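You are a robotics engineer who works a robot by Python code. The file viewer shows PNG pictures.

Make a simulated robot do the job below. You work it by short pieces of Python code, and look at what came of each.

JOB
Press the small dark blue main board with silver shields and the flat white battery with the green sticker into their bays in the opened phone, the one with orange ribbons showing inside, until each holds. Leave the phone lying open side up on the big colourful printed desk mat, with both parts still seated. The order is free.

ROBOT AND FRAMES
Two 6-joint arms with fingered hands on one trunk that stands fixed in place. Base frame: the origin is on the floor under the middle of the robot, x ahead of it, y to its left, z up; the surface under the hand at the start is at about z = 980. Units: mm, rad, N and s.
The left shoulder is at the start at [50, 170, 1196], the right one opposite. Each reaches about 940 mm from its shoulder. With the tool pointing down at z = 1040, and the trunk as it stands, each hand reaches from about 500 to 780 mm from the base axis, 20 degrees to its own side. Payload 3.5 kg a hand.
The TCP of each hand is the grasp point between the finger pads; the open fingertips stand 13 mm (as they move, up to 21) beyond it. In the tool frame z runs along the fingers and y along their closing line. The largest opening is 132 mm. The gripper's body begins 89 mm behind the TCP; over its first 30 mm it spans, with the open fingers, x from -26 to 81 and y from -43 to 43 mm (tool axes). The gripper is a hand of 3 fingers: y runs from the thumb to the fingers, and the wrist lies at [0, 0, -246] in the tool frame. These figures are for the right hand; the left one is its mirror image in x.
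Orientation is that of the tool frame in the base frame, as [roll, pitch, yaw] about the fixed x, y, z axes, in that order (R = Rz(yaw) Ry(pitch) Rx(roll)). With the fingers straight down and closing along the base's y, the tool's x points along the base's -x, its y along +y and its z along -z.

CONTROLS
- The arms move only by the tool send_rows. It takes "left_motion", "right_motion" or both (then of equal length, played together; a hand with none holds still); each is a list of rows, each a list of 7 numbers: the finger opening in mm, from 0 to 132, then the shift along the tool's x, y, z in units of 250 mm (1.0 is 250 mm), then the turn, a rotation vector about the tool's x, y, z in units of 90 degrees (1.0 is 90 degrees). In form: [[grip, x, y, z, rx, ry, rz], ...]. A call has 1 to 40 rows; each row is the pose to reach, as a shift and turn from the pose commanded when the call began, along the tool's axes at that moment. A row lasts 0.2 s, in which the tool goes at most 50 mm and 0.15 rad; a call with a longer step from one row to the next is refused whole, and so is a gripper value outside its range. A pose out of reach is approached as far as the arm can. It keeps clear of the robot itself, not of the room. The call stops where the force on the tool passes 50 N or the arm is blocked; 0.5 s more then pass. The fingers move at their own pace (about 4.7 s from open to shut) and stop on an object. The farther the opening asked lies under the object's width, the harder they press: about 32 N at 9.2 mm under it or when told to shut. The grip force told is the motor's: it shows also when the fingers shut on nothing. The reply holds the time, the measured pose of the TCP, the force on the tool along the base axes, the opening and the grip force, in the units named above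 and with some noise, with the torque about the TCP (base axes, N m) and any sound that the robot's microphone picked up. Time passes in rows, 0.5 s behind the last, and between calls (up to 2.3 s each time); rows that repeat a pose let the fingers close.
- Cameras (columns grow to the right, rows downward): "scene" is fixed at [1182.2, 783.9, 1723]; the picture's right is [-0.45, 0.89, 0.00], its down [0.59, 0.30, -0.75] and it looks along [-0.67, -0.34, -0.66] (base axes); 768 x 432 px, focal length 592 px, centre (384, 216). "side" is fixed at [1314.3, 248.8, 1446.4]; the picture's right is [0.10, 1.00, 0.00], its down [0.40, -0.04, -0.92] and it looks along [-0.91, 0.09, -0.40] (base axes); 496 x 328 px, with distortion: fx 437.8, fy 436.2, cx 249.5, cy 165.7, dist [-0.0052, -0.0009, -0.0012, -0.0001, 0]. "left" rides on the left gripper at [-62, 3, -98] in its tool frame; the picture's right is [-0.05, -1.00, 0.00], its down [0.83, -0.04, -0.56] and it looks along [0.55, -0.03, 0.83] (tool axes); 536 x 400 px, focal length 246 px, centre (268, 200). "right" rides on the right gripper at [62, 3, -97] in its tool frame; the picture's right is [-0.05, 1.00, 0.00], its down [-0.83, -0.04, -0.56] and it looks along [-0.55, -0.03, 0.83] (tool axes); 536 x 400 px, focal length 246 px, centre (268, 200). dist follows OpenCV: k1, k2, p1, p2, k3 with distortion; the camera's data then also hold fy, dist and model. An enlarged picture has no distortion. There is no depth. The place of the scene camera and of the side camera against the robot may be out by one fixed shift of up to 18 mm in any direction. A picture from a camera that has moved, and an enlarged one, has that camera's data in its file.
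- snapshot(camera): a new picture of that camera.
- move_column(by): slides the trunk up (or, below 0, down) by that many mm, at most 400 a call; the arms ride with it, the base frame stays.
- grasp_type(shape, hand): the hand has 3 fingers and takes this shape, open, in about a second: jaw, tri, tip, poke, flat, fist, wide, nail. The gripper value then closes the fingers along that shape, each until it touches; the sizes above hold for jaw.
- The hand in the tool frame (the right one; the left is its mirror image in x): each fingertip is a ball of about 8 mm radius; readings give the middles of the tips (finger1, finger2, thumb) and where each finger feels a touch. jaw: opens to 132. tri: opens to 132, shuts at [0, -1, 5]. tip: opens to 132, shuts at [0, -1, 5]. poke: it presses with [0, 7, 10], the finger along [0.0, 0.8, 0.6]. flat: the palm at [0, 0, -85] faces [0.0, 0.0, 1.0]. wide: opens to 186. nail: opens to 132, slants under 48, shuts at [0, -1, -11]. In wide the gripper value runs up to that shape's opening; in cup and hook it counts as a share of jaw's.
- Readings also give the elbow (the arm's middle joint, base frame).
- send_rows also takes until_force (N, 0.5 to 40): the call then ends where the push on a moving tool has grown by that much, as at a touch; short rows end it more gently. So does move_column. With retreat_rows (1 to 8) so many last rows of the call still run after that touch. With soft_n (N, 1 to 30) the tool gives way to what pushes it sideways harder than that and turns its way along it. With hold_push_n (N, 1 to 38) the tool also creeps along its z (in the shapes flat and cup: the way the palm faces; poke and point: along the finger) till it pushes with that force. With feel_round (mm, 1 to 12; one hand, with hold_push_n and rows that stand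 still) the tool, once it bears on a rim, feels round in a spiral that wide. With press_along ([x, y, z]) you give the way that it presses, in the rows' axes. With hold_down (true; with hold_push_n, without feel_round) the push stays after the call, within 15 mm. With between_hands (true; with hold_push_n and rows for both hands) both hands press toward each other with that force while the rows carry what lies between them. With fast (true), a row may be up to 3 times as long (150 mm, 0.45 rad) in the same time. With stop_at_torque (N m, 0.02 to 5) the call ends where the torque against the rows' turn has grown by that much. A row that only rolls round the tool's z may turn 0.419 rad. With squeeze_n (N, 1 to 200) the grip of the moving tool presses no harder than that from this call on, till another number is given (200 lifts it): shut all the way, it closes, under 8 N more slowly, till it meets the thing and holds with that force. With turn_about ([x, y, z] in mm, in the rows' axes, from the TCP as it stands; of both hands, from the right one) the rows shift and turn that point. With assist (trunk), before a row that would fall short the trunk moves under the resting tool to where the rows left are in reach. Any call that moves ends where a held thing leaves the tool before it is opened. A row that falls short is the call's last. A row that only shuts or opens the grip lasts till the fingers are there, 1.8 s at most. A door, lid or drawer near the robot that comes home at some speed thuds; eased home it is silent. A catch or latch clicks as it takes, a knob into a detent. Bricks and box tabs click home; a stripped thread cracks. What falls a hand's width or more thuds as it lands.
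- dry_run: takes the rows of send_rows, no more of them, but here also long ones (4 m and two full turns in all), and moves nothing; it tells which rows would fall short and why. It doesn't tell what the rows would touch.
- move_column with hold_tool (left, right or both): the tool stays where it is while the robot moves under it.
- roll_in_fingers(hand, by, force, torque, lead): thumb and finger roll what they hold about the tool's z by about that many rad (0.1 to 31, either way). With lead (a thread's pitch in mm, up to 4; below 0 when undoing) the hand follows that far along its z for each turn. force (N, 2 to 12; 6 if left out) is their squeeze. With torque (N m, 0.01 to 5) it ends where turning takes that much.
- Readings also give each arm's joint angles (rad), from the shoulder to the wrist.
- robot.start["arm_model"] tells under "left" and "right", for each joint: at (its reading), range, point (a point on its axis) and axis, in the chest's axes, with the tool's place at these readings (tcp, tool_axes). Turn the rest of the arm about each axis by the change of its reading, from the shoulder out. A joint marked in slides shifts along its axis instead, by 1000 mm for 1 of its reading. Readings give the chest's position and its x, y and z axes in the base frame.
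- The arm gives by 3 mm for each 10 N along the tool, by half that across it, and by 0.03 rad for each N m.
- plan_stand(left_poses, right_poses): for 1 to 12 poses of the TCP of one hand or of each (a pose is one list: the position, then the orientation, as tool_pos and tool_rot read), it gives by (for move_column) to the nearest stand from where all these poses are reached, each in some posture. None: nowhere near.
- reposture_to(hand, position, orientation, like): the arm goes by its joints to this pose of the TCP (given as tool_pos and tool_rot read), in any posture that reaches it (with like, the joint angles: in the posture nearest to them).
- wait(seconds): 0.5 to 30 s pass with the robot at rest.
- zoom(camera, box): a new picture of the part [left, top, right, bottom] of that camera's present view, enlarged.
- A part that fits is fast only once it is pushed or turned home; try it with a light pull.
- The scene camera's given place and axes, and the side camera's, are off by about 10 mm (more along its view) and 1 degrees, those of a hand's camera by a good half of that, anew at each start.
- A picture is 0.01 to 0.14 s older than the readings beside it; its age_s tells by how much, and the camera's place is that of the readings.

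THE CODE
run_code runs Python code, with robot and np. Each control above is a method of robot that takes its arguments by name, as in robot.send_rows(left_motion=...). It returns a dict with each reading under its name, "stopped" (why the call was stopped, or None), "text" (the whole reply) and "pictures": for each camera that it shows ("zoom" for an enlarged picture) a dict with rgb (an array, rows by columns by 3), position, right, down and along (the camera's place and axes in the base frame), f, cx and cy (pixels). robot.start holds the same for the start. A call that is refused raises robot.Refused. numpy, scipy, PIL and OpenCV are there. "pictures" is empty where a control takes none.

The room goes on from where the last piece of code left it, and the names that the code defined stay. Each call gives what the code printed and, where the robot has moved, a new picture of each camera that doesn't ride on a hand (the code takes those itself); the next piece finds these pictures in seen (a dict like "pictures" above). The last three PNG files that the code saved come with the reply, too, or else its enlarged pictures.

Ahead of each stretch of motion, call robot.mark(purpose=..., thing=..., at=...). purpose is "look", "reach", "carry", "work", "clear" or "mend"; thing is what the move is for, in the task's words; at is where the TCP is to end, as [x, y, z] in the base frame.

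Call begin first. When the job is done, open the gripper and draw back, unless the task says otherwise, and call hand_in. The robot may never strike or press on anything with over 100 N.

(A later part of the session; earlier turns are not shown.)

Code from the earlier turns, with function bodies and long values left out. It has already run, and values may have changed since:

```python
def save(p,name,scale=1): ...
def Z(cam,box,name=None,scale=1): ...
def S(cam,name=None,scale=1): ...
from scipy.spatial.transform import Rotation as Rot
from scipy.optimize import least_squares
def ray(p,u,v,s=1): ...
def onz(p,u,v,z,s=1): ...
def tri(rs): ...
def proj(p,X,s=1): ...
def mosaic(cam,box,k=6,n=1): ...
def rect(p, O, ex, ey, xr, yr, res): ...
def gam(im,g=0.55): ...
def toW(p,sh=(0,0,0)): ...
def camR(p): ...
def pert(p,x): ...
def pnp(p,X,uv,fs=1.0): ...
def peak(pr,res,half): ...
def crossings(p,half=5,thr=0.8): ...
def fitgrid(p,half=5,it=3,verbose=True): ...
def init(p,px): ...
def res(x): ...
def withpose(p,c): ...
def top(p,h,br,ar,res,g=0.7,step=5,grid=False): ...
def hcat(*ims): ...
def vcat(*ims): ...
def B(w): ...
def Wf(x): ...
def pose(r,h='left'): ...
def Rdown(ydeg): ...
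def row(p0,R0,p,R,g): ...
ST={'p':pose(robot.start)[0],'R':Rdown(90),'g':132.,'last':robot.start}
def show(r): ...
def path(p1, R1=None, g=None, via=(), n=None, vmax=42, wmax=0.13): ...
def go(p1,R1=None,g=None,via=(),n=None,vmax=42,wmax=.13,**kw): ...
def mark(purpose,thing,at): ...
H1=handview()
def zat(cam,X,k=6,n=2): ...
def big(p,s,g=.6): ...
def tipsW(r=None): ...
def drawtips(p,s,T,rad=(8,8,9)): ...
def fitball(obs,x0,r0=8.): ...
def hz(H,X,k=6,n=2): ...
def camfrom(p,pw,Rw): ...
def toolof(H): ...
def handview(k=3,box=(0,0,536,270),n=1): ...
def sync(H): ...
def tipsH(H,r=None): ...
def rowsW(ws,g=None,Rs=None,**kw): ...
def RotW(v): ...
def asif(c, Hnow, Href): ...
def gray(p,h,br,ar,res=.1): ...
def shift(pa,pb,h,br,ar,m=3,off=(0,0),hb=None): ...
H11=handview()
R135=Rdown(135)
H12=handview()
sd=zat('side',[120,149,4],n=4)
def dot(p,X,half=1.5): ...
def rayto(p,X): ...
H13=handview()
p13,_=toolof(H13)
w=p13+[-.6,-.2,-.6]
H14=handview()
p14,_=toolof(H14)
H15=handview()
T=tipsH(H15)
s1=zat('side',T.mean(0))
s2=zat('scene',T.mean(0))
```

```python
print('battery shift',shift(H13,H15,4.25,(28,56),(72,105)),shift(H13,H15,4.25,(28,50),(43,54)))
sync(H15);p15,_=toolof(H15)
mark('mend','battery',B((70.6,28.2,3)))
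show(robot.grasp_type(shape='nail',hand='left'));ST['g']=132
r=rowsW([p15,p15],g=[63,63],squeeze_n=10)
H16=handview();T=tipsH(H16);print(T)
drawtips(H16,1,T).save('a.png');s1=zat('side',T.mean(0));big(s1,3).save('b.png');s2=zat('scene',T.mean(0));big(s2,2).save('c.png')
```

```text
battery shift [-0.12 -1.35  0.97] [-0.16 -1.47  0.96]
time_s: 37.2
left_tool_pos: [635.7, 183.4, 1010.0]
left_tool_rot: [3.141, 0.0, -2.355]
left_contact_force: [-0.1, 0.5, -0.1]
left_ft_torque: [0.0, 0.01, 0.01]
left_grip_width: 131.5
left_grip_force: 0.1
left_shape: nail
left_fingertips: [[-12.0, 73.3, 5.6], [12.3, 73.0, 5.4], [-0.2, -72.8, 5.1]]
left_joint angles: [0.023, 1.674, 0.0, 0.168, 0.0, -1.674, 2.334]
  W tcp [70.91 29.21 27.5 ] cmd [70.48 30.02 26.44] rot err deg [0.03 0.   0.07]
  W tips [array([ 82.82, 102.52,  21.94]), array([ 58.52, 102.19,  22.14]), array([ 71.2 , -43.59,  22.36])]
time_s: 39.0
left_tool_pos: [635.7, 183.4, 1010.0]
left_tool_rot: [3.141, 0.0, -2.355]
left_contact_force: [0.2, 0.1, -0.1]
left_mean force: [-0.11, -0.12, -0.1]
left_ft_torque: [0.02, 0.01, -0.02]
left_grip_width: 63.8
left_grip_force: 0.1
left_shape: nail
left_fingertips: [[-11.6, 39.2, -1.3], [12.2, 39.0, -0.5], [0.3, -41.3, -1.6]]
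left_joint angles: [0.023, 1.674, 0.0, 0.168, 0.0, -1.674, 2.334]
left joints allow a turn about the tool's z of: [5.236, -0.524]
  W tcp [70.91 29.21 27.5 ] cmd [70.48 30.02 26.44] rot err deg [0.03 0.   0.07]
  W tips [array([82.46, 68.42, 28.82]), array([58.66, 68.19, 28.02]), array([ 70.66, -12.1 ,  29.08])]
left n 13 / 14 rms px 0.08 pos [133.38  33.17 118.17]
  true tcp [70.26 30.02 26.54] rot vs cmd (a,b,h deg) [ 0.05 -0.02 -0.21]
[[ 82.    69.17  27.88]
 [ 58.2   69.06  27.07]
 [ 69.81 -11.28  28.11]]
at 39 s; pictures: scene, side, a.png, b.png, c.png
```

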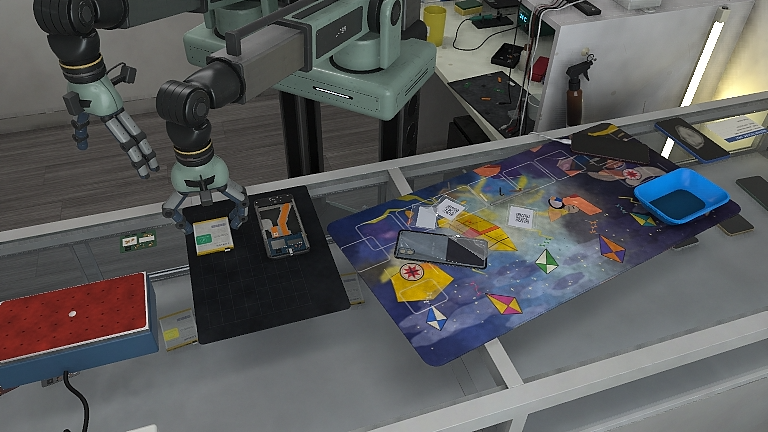

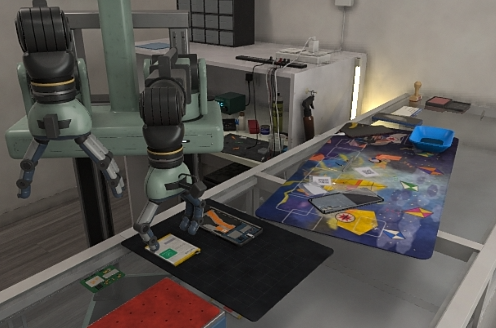

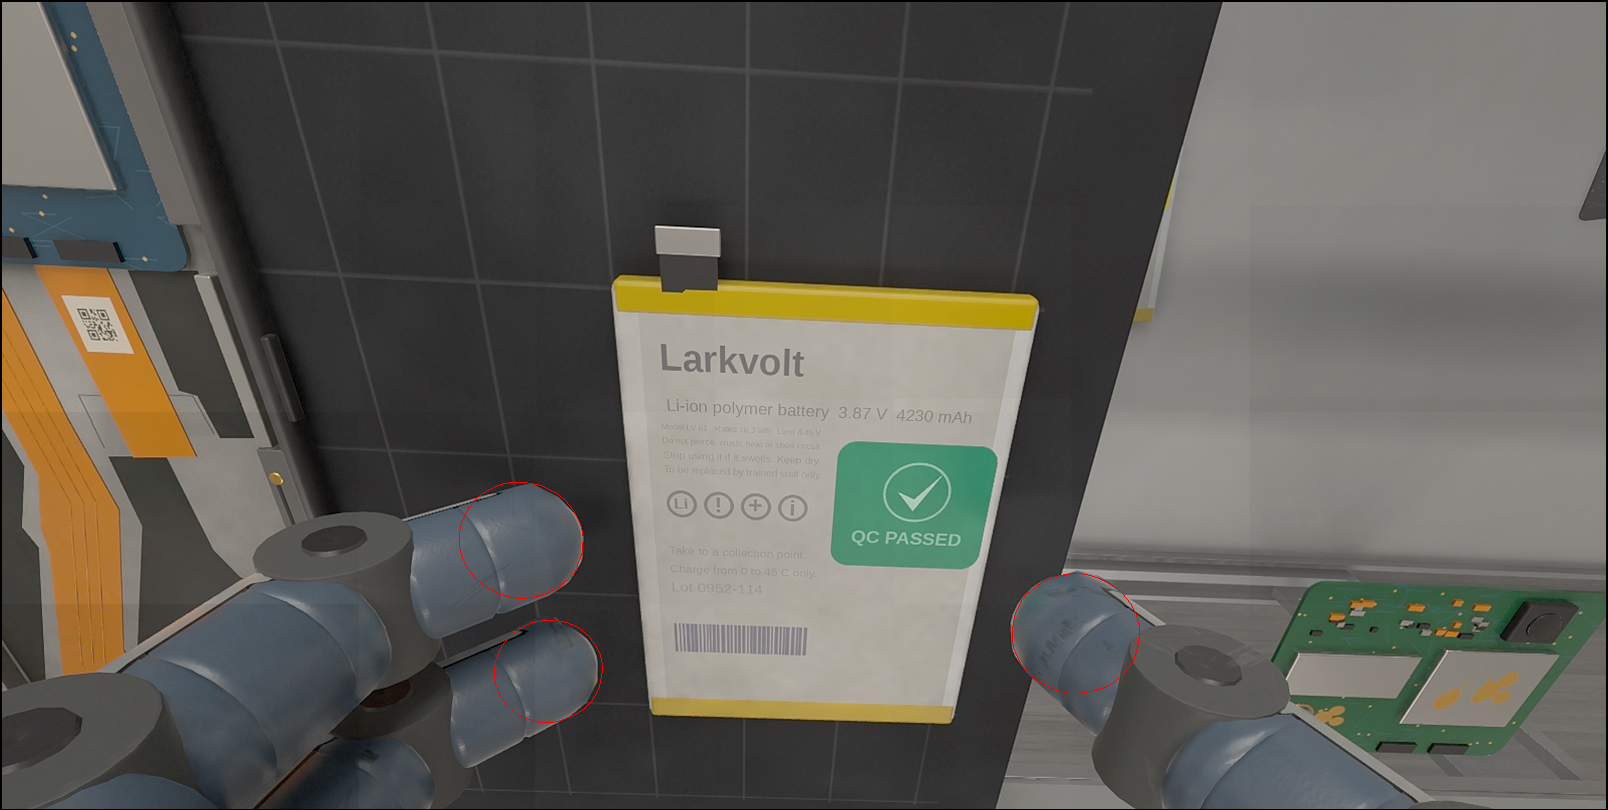

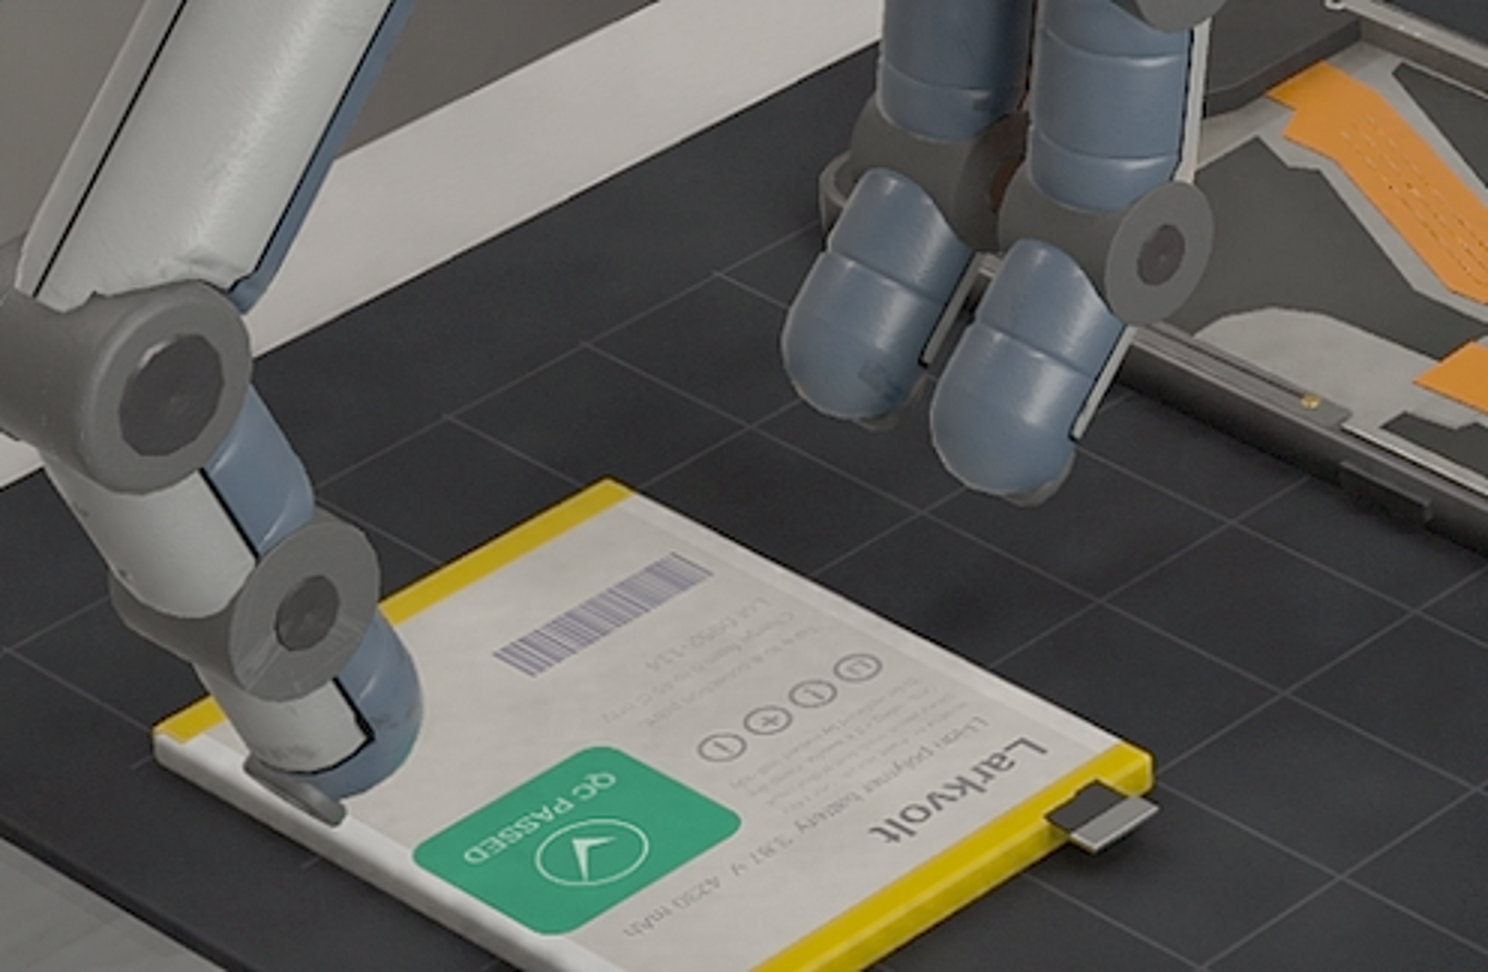

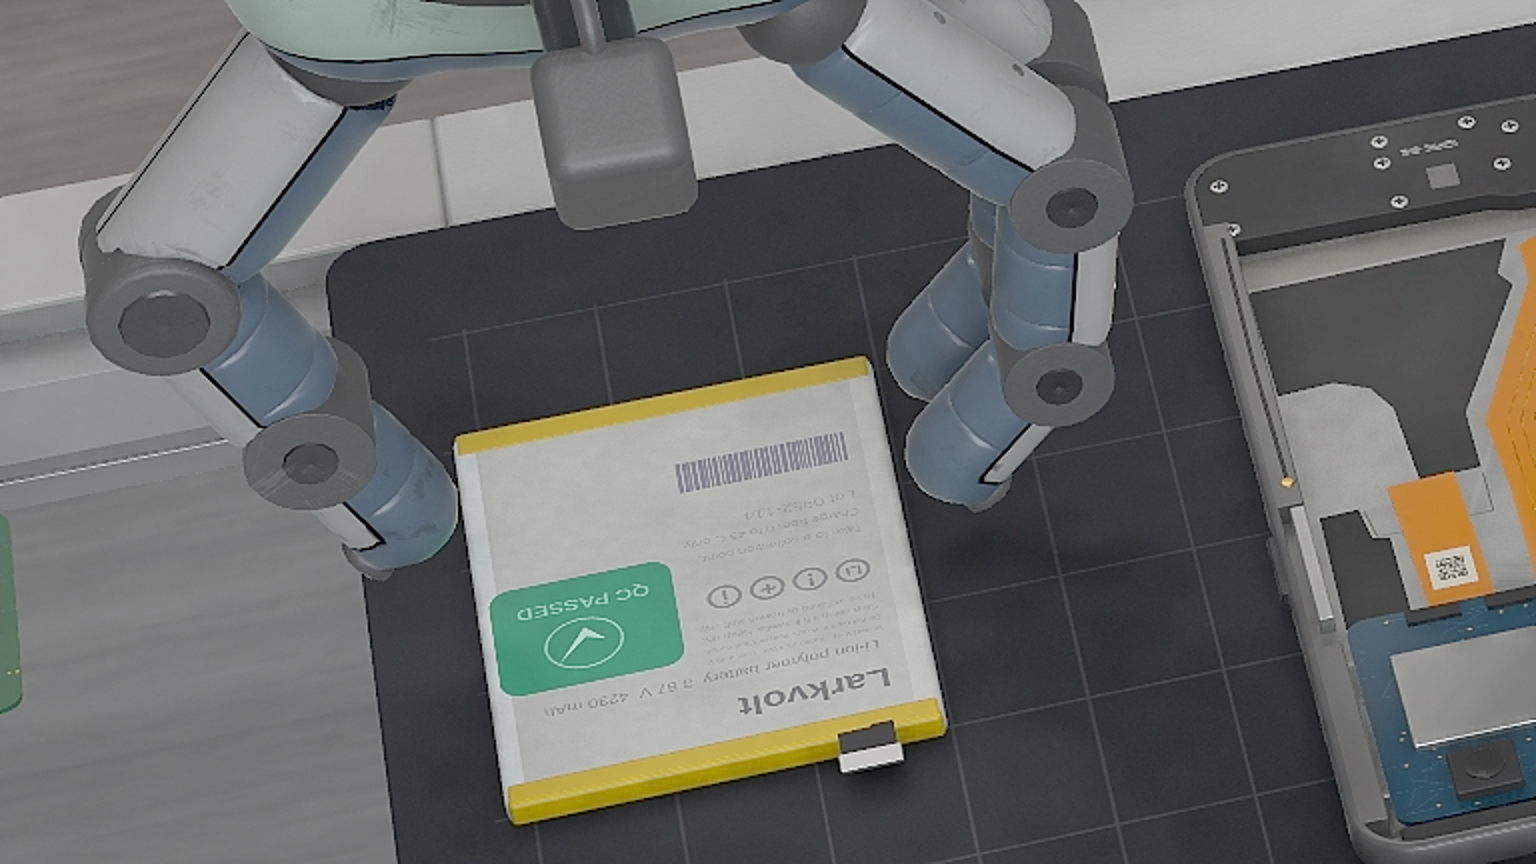

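```python
print('hinges',tri([ray(s1,1161,250,3),ray(H16,334,540),ray(s2,1059,386,2)]),tri([ray(s1,307,611,3),ray(H16,1209,665),ray(s2,309,463,2)]))
sync(H16)
Rg=RotW([.4,0,.2])@R135
r=rowsW([(70.4,29.5,23),(70.5,28.7,16),(70.5,28.6,11)]+[(70.5,28.6,h) for h in (8,6.5,5,4,3,2,1,0)],g=59.5,Rs=[Rg]*11,until_force=4)
H17=handview();T=tipsH(H17);print(T)
drawtips(H17,1,T).save('a.png');s1=zat('side',T.mean(0));big(s1,3).save('b.png');s2=zat('scene',T.mean(0));big(s2,2).save('c.png')
print('battery shift',shift(H13,H17,4.25,(28,56),(85,105)),shift(H13,H17,4.25,(28,50),(43,54)))
```

```text
hinges (array([89.94, 84.34, 43.83]), [np.float64(0.2887399667247629), np.float64(0.20818015210534754), np.float64(0.12761116320964802)]) (array([ 79.15, -19.8 ,  47.46]), [np.float64(0.17544320838790617), np.float64(0.3128299524228354), np.float64(0.20899338305552537)])
time_s: 41.3
left_tool_pos: [637.0, 182.9, 990.3]
left_tool_rot: [3.136, 0.001, -2.357]
left_contact_force: [-1.6, -0.3, 1.6]
left_ft_torque: [-0.08, -0.02, 0.01]
left_grip_width: 58.9
left_grip_force: 0.0
left_shape: nail
left_fingertips: [[-11.8, 37.9, -2.7], [11.7, 36.3, -3.8], [-0.2, -39.4, -3.9]]
left_touch: [-, -, [1.3, -38.2, 6.1]]
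left_joint angles: [0.019, 1.641, 0.0, 0.169, -0.007, -1.642, 2.337]
left joints allow a turn about the tool's z of: [5.236, -0.524]
stopped in row 9 (left hand): the force on the tool changed by as much as was asked; the commanded pose now lies on the row's line, as far along as the tool got
  W tcp [71.47 27.93  7.8 ] cmd [71.47 27.93  7.8 ] rot err deg [-0.08 -0.06 -0.25]
  W tips [array([83.3 , 65.81, 10.72]), array([59.8 , 64.22, 11.79]), array([ 71.64, -11.49,  11.48])]
left n 6 / 6 rms px 0.06 pos [133.34  30.36  98.22]
  true tcp [70.39 27.84  6.45] rot vs cmd (a,b,h deg) [ 0.01 -0.13 -0.46]
[[ 82.36  65.66   9.45]
 [ 58.85  64.16  10.49]
 [ 70.4  -11.59  10.07]]
battery shift [-0.13 -1.33  0.98] [-0.12 -1.47  0.96]
at 41 s; pictures: scene, side, a.png, b.png, c.png
```

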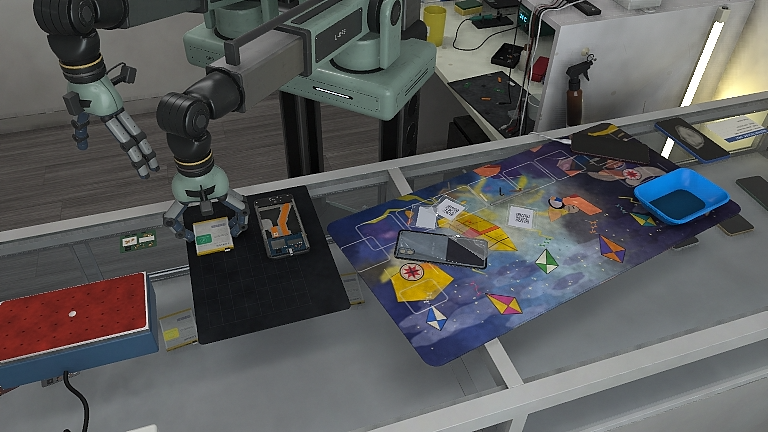

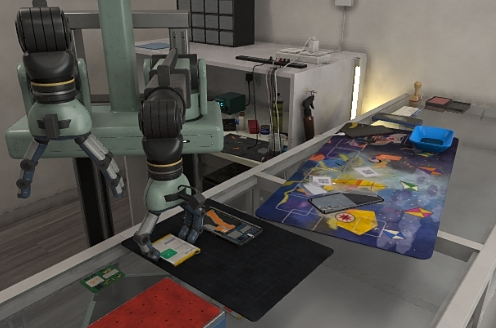

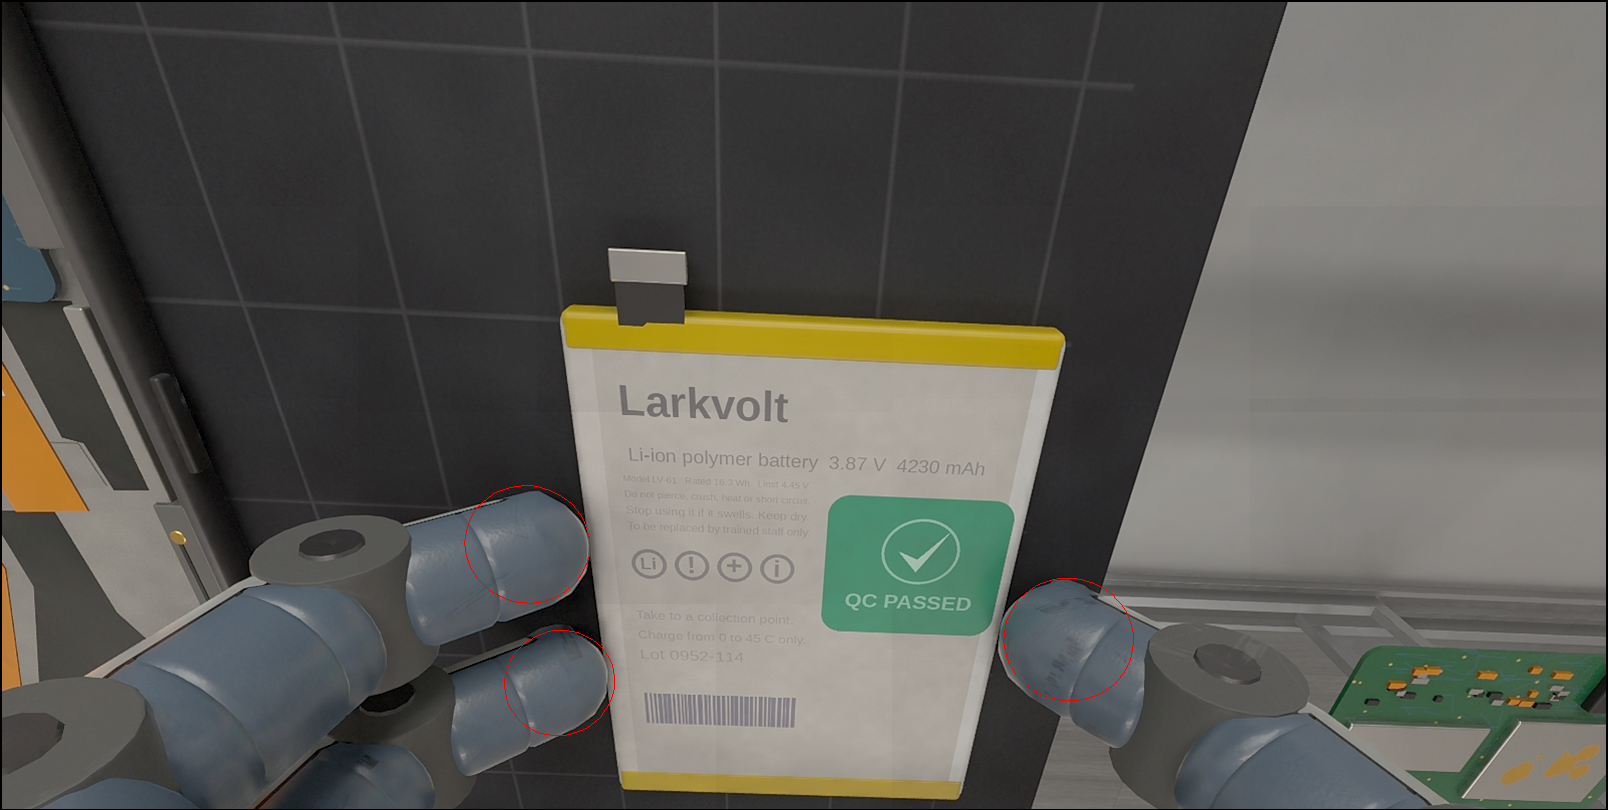

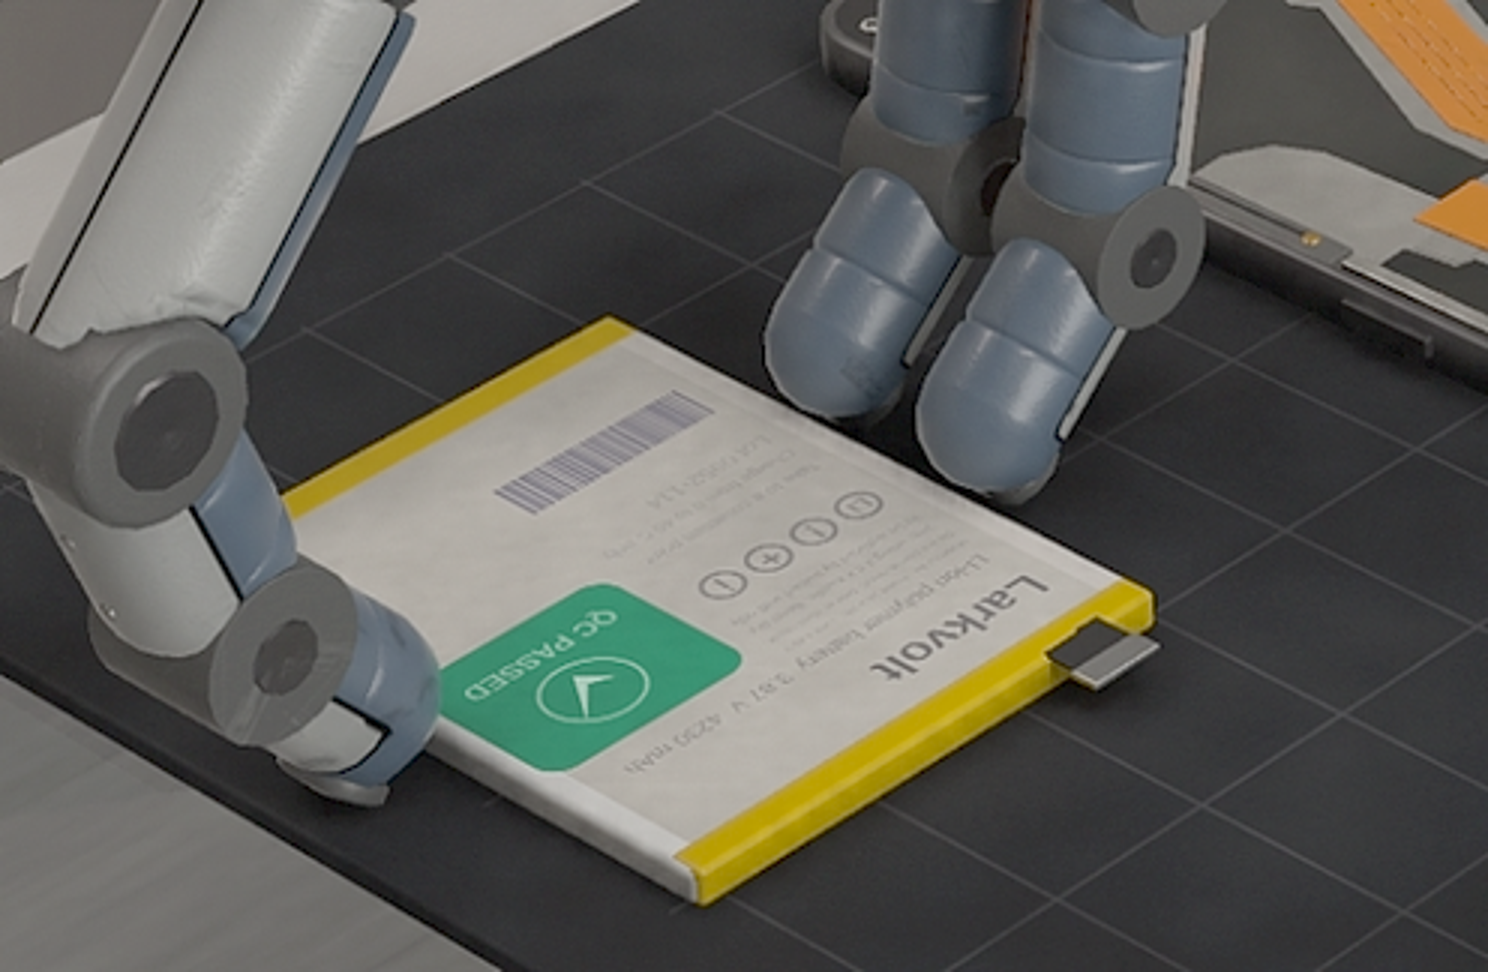

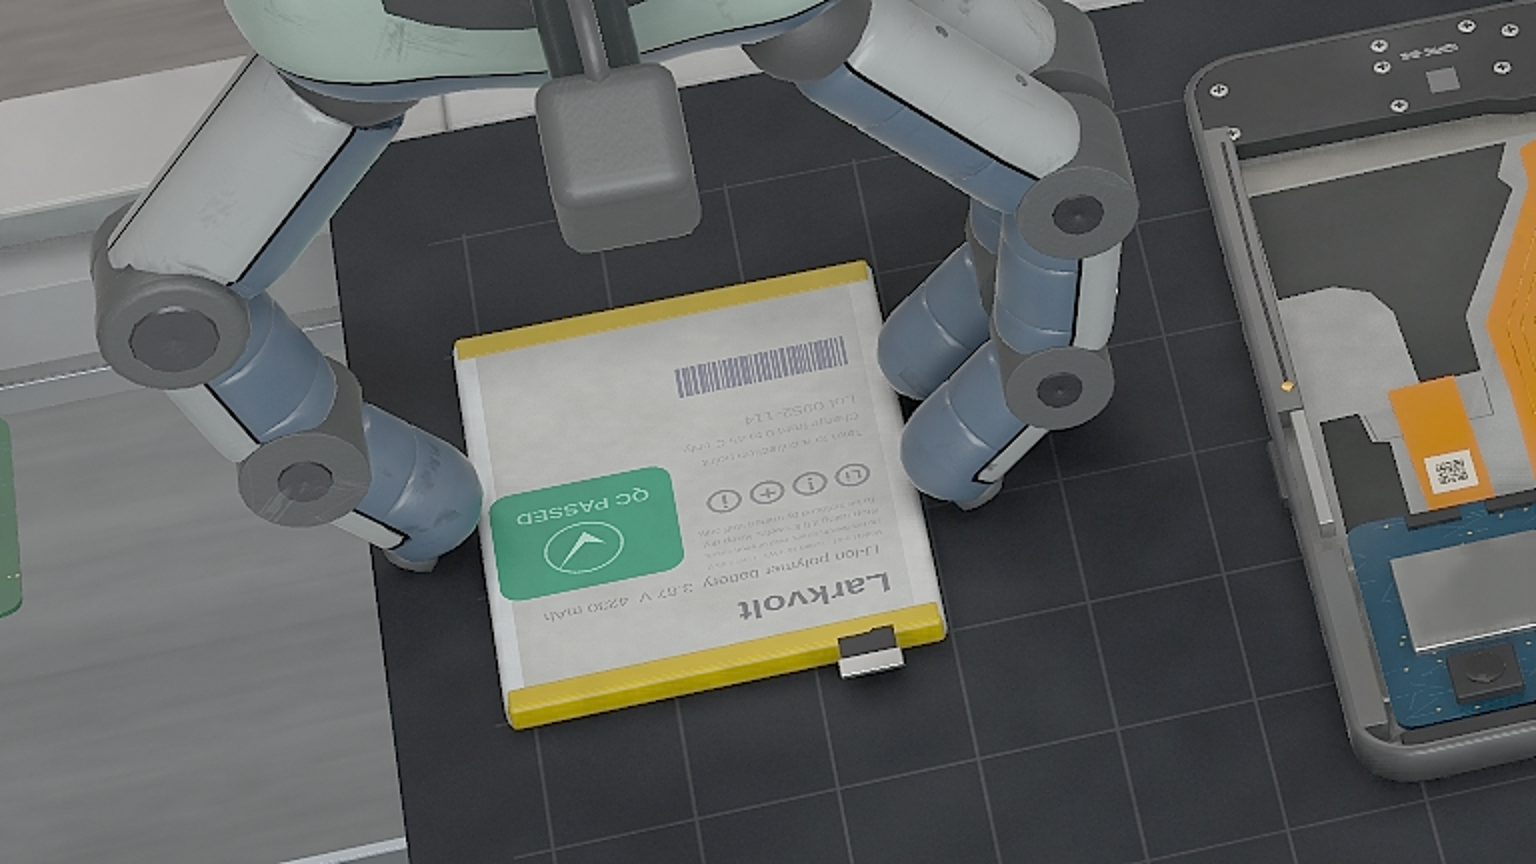

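```python
sync(H17);p17,_=toolof(H17)
r=rowsW([p17+[0,.4,-1.8],p17+[0,.5,-3.5],p17+[0,.5,-5],p17+[0,.5,-5.6],p17+[0,.5,-5.6],p17+[0,.5,-5.6]],g=[59.5,59.5,42,42,42,42],squeeze_n=10)
H18=handview();T=tipsH(H18);print(T)
drawtips(H18,1,T).save('a.png');s1=zat('side',T.mean(0));big(s1,3).save('b.png');s2=zat('scene',T.mean(0));big(s2,2).save('c.png')
print('battery shift',shift(H13,H18,4.25,(28,56),(85,105)),shift(H13,H18,4.25,(28,50),(43,54)))
```

```text
time_s: 42.8
left_tool_pos: [635.2, 183.2, 987.2]
left_tool_rot: [-3.141, 0.004, -2.356]
left_contact_force: [0.2, -1.2, 7.9]
left_mean force: [0.22, 0.19, 9.2]
left_ft_torque: [-0.2, -0.18, 0.0]
left_grip_width: 51.2
left_grip_force: 9.5
left_shape: nail
left_fingertips: [[-12.2, 33.4, -8.9], [12.2, 34.0, -9.9], [0.1, -35.4, -8.6]]
left_touch: [[-11.5, 30.0, -2.2], [11.1, 30.9, -1.9], [0.6, -32.7, 0.9]]
left_joint angles: [0.021, 1.635, 0.0, 0.166, -0.002, -1.632, 2.335]
left joints allow a turn about the tool's z of: [5.236, -0.524]
  W tcp [70.41 29.42  4.7 ] cmd [70.39 28.34  0.85] rot err deg [-0.43 -0.23 -0.19]
  W tips [array([82.57, 62.82, 13.63]), array([58.17, 63.42, 14.53]), array([70.29, -5.98, 13.32])]
left n 5 / 5 rms px 0.02 pos [132.87  32.25  95.57]
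  true tcp [69.96 28.94  3.81] rot vs cmd (a,b,h deg) [-0.44 -0.15 -0.4 ]
[[82.25 62.3  12.71]
 [57.85 62.99 13.65]
 [69.71 -6.46 12.43]]
battery shift [-0.72 -1.32  0.85] [-1.42 -1.53  0.74]
at 43 s; pictures: scene, side, a.png, b.png, c.png
```

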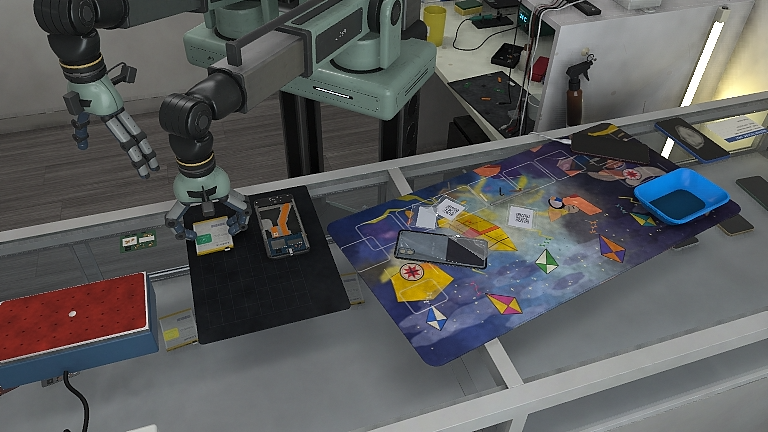

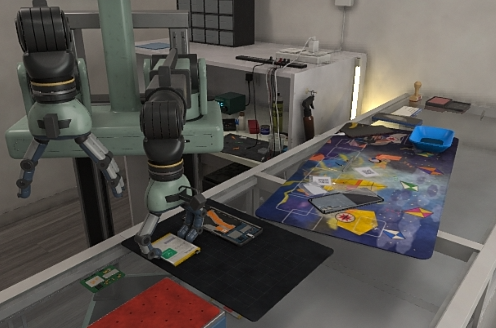

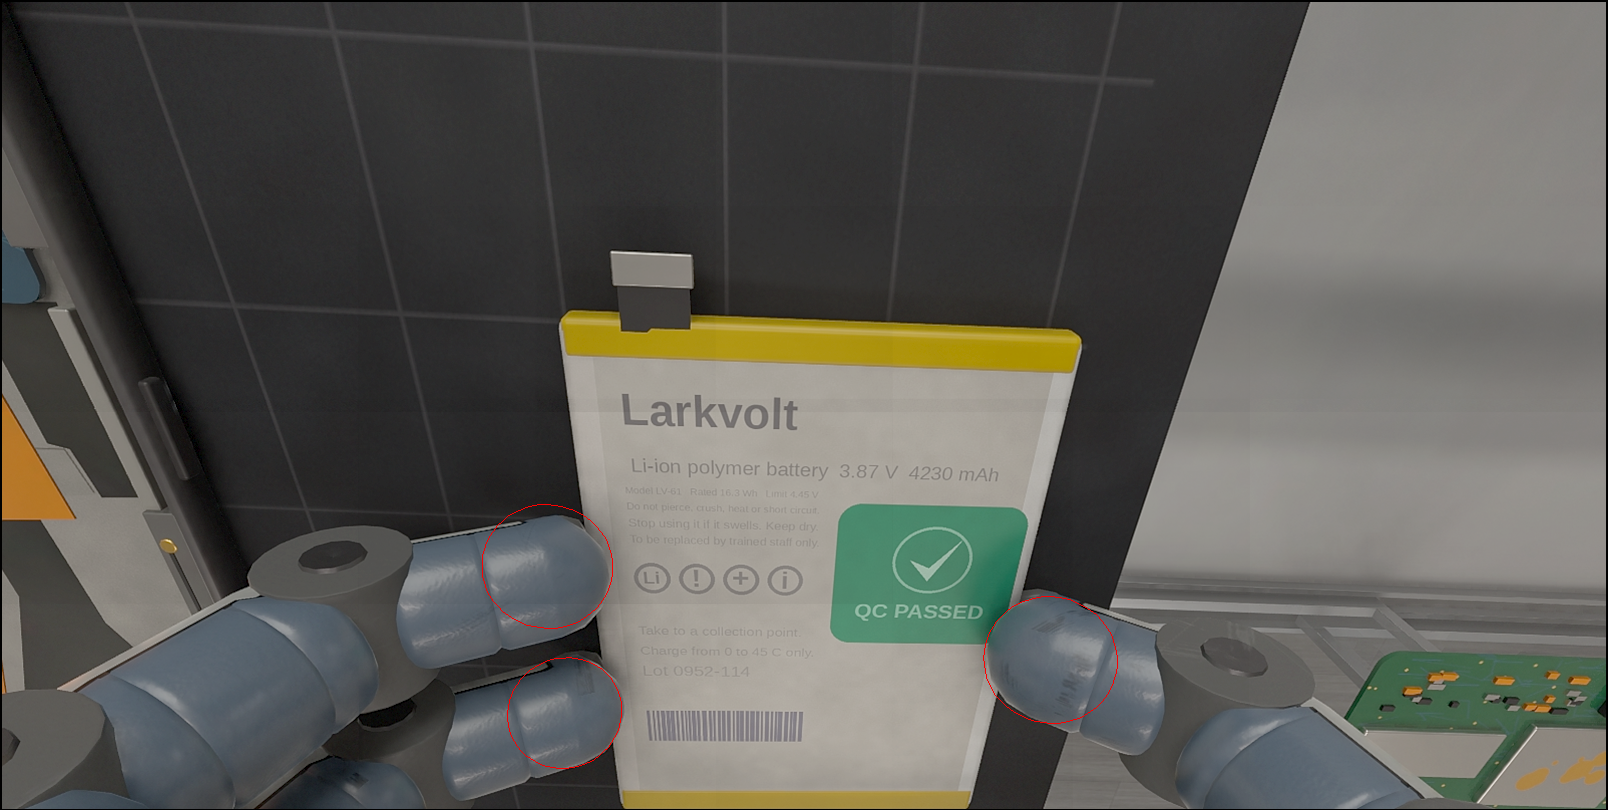

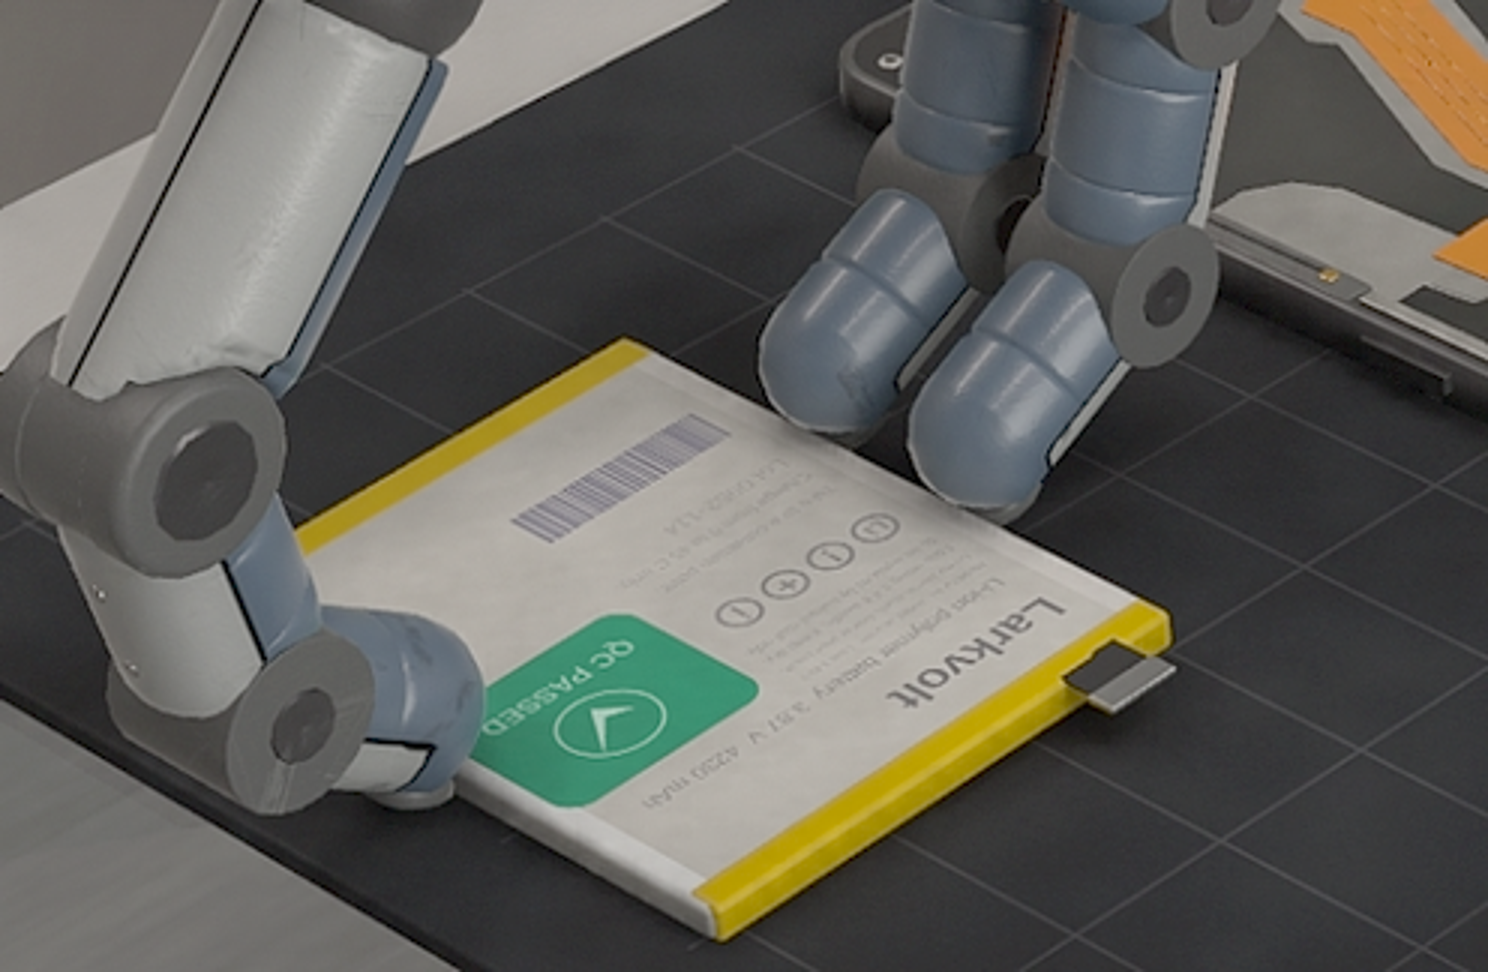

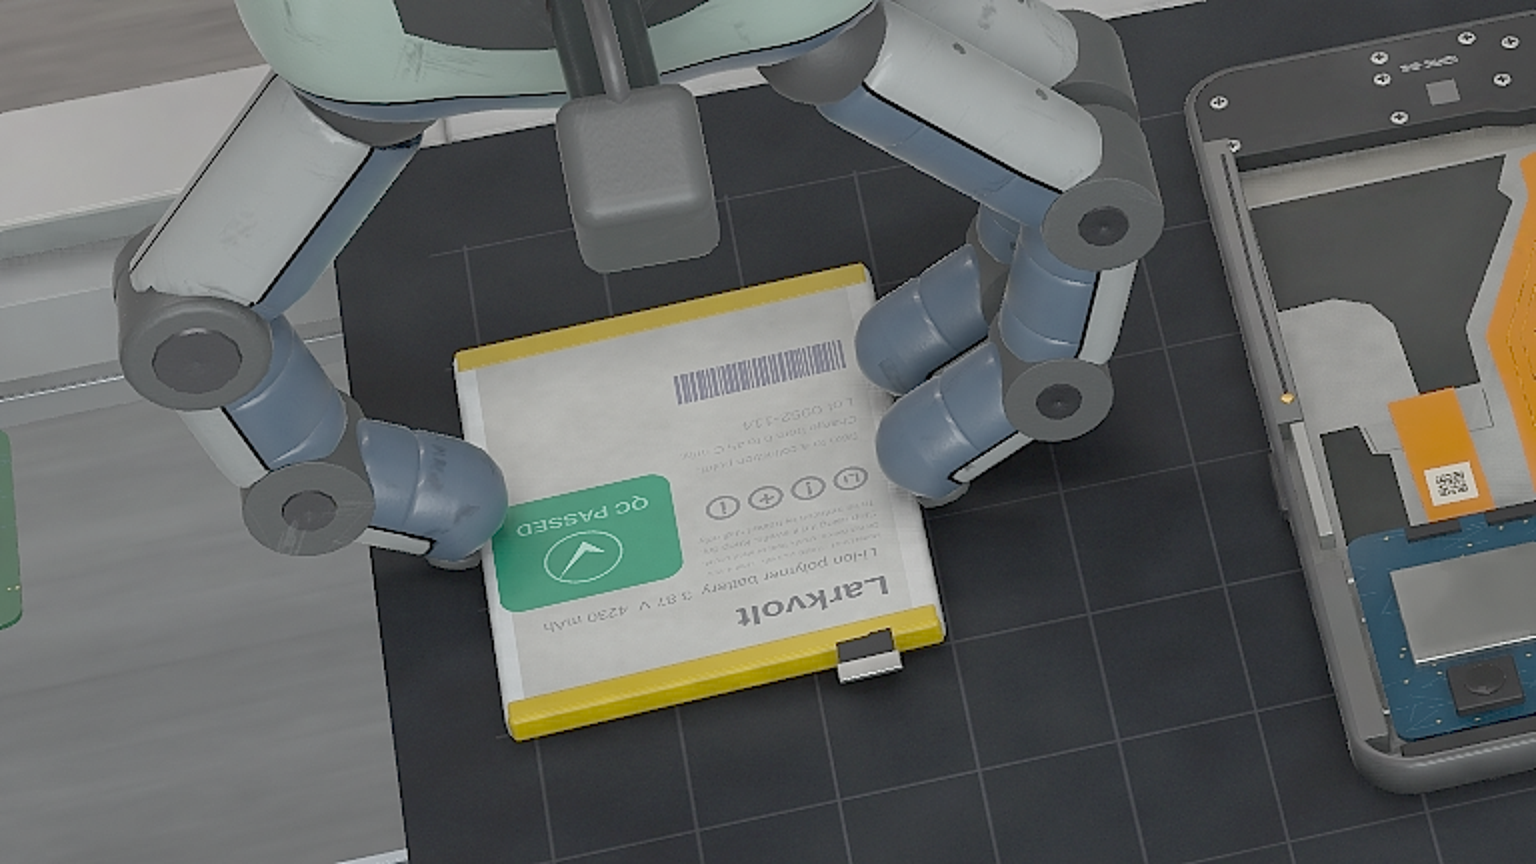

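```python
BC=np.array([70.5,29.2,0.])
def inframe(c,t,R,c0=BC):
    # camera c seen from a body whose rest pose (about c0) was moved to centre t, turn R
    q=dict(c);q['position']=c0+R.T@(c['position']-t)
    for a in ('right','down','along'):q[a]=R.T@c[a]
    return q
PATCH=[((31,55),(97,105)),((29,55),(73,81)),((3,23),(69,88)),((27,38),(42,55)),((46,57),(42,55)),((36,55),(57,70)),((4,28),(91,97))]
def batpose(cams,t,R=np.eye(3),it=4):
    t=np.array(t,float)
    for k in range(it):
        obs=[]
        for c in cams:
            q=inframe(c,t,R)
            for br,ar in PATCH:
                s=shift(H13,q,4.25,br,ar,m=4 if k==0 else 1.5)
                if s[2]<(.4 if k==0 else .55):continue
                X=np.array([np.mean(ar),np.mean(br),4.25]);o,d=rayto(c,t+R@(X+[s[0],s[1],0]-BC));obs.append((X,o,d))
        f=lambda x:np.concatenate([np.cross(x[3:]+Rot.from_rotvec(x[:3]).as_matrix()@(X-BC)-o,d) for X,o,d in obs])
        r=least_squares(f,np.r_[Rot.from_matrix(R).as_rotvec(),t],loss='cauchy',f_scale=.3 if k==0 else .1)
        t=r.x[3:];R=Rot.from_rotvec(r.x[:3]).as_matrix()
    print('battery bottom centre',t,'rot deg',np.degrees(r.x[:3]),'n',len(obs),'med',np.median(np.abs(r.fun)).round(3))
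    return t,R
tb,Rbat=batpose([H18,s1,s2],(70.3,27.8,.8))
h1=hz(H18,[76,60,6]);h2=hz(H18,[70,-4,4])
hcat(big(h1,1.6,.5),big(h2,1.6,.5)).save('a.png')
c1=zat('scene',[76,60,6],12,3);c2=zat('scene',[70,-5,4],12,3);c3=zat('side',[70,-5,4],12,3)
hcat(big(c2,1.1,.5),big(c1,1.1,.5)).save('b.png');big(c3,2.5,.5).save('c.png')
```

```text
battery bottom centre [70.28 27.71  1.01] rot deg [ 1.77 -0.02  0.19] n 21 med 0.027
at 43 s; pictures: a.png, b.png, c.png
```

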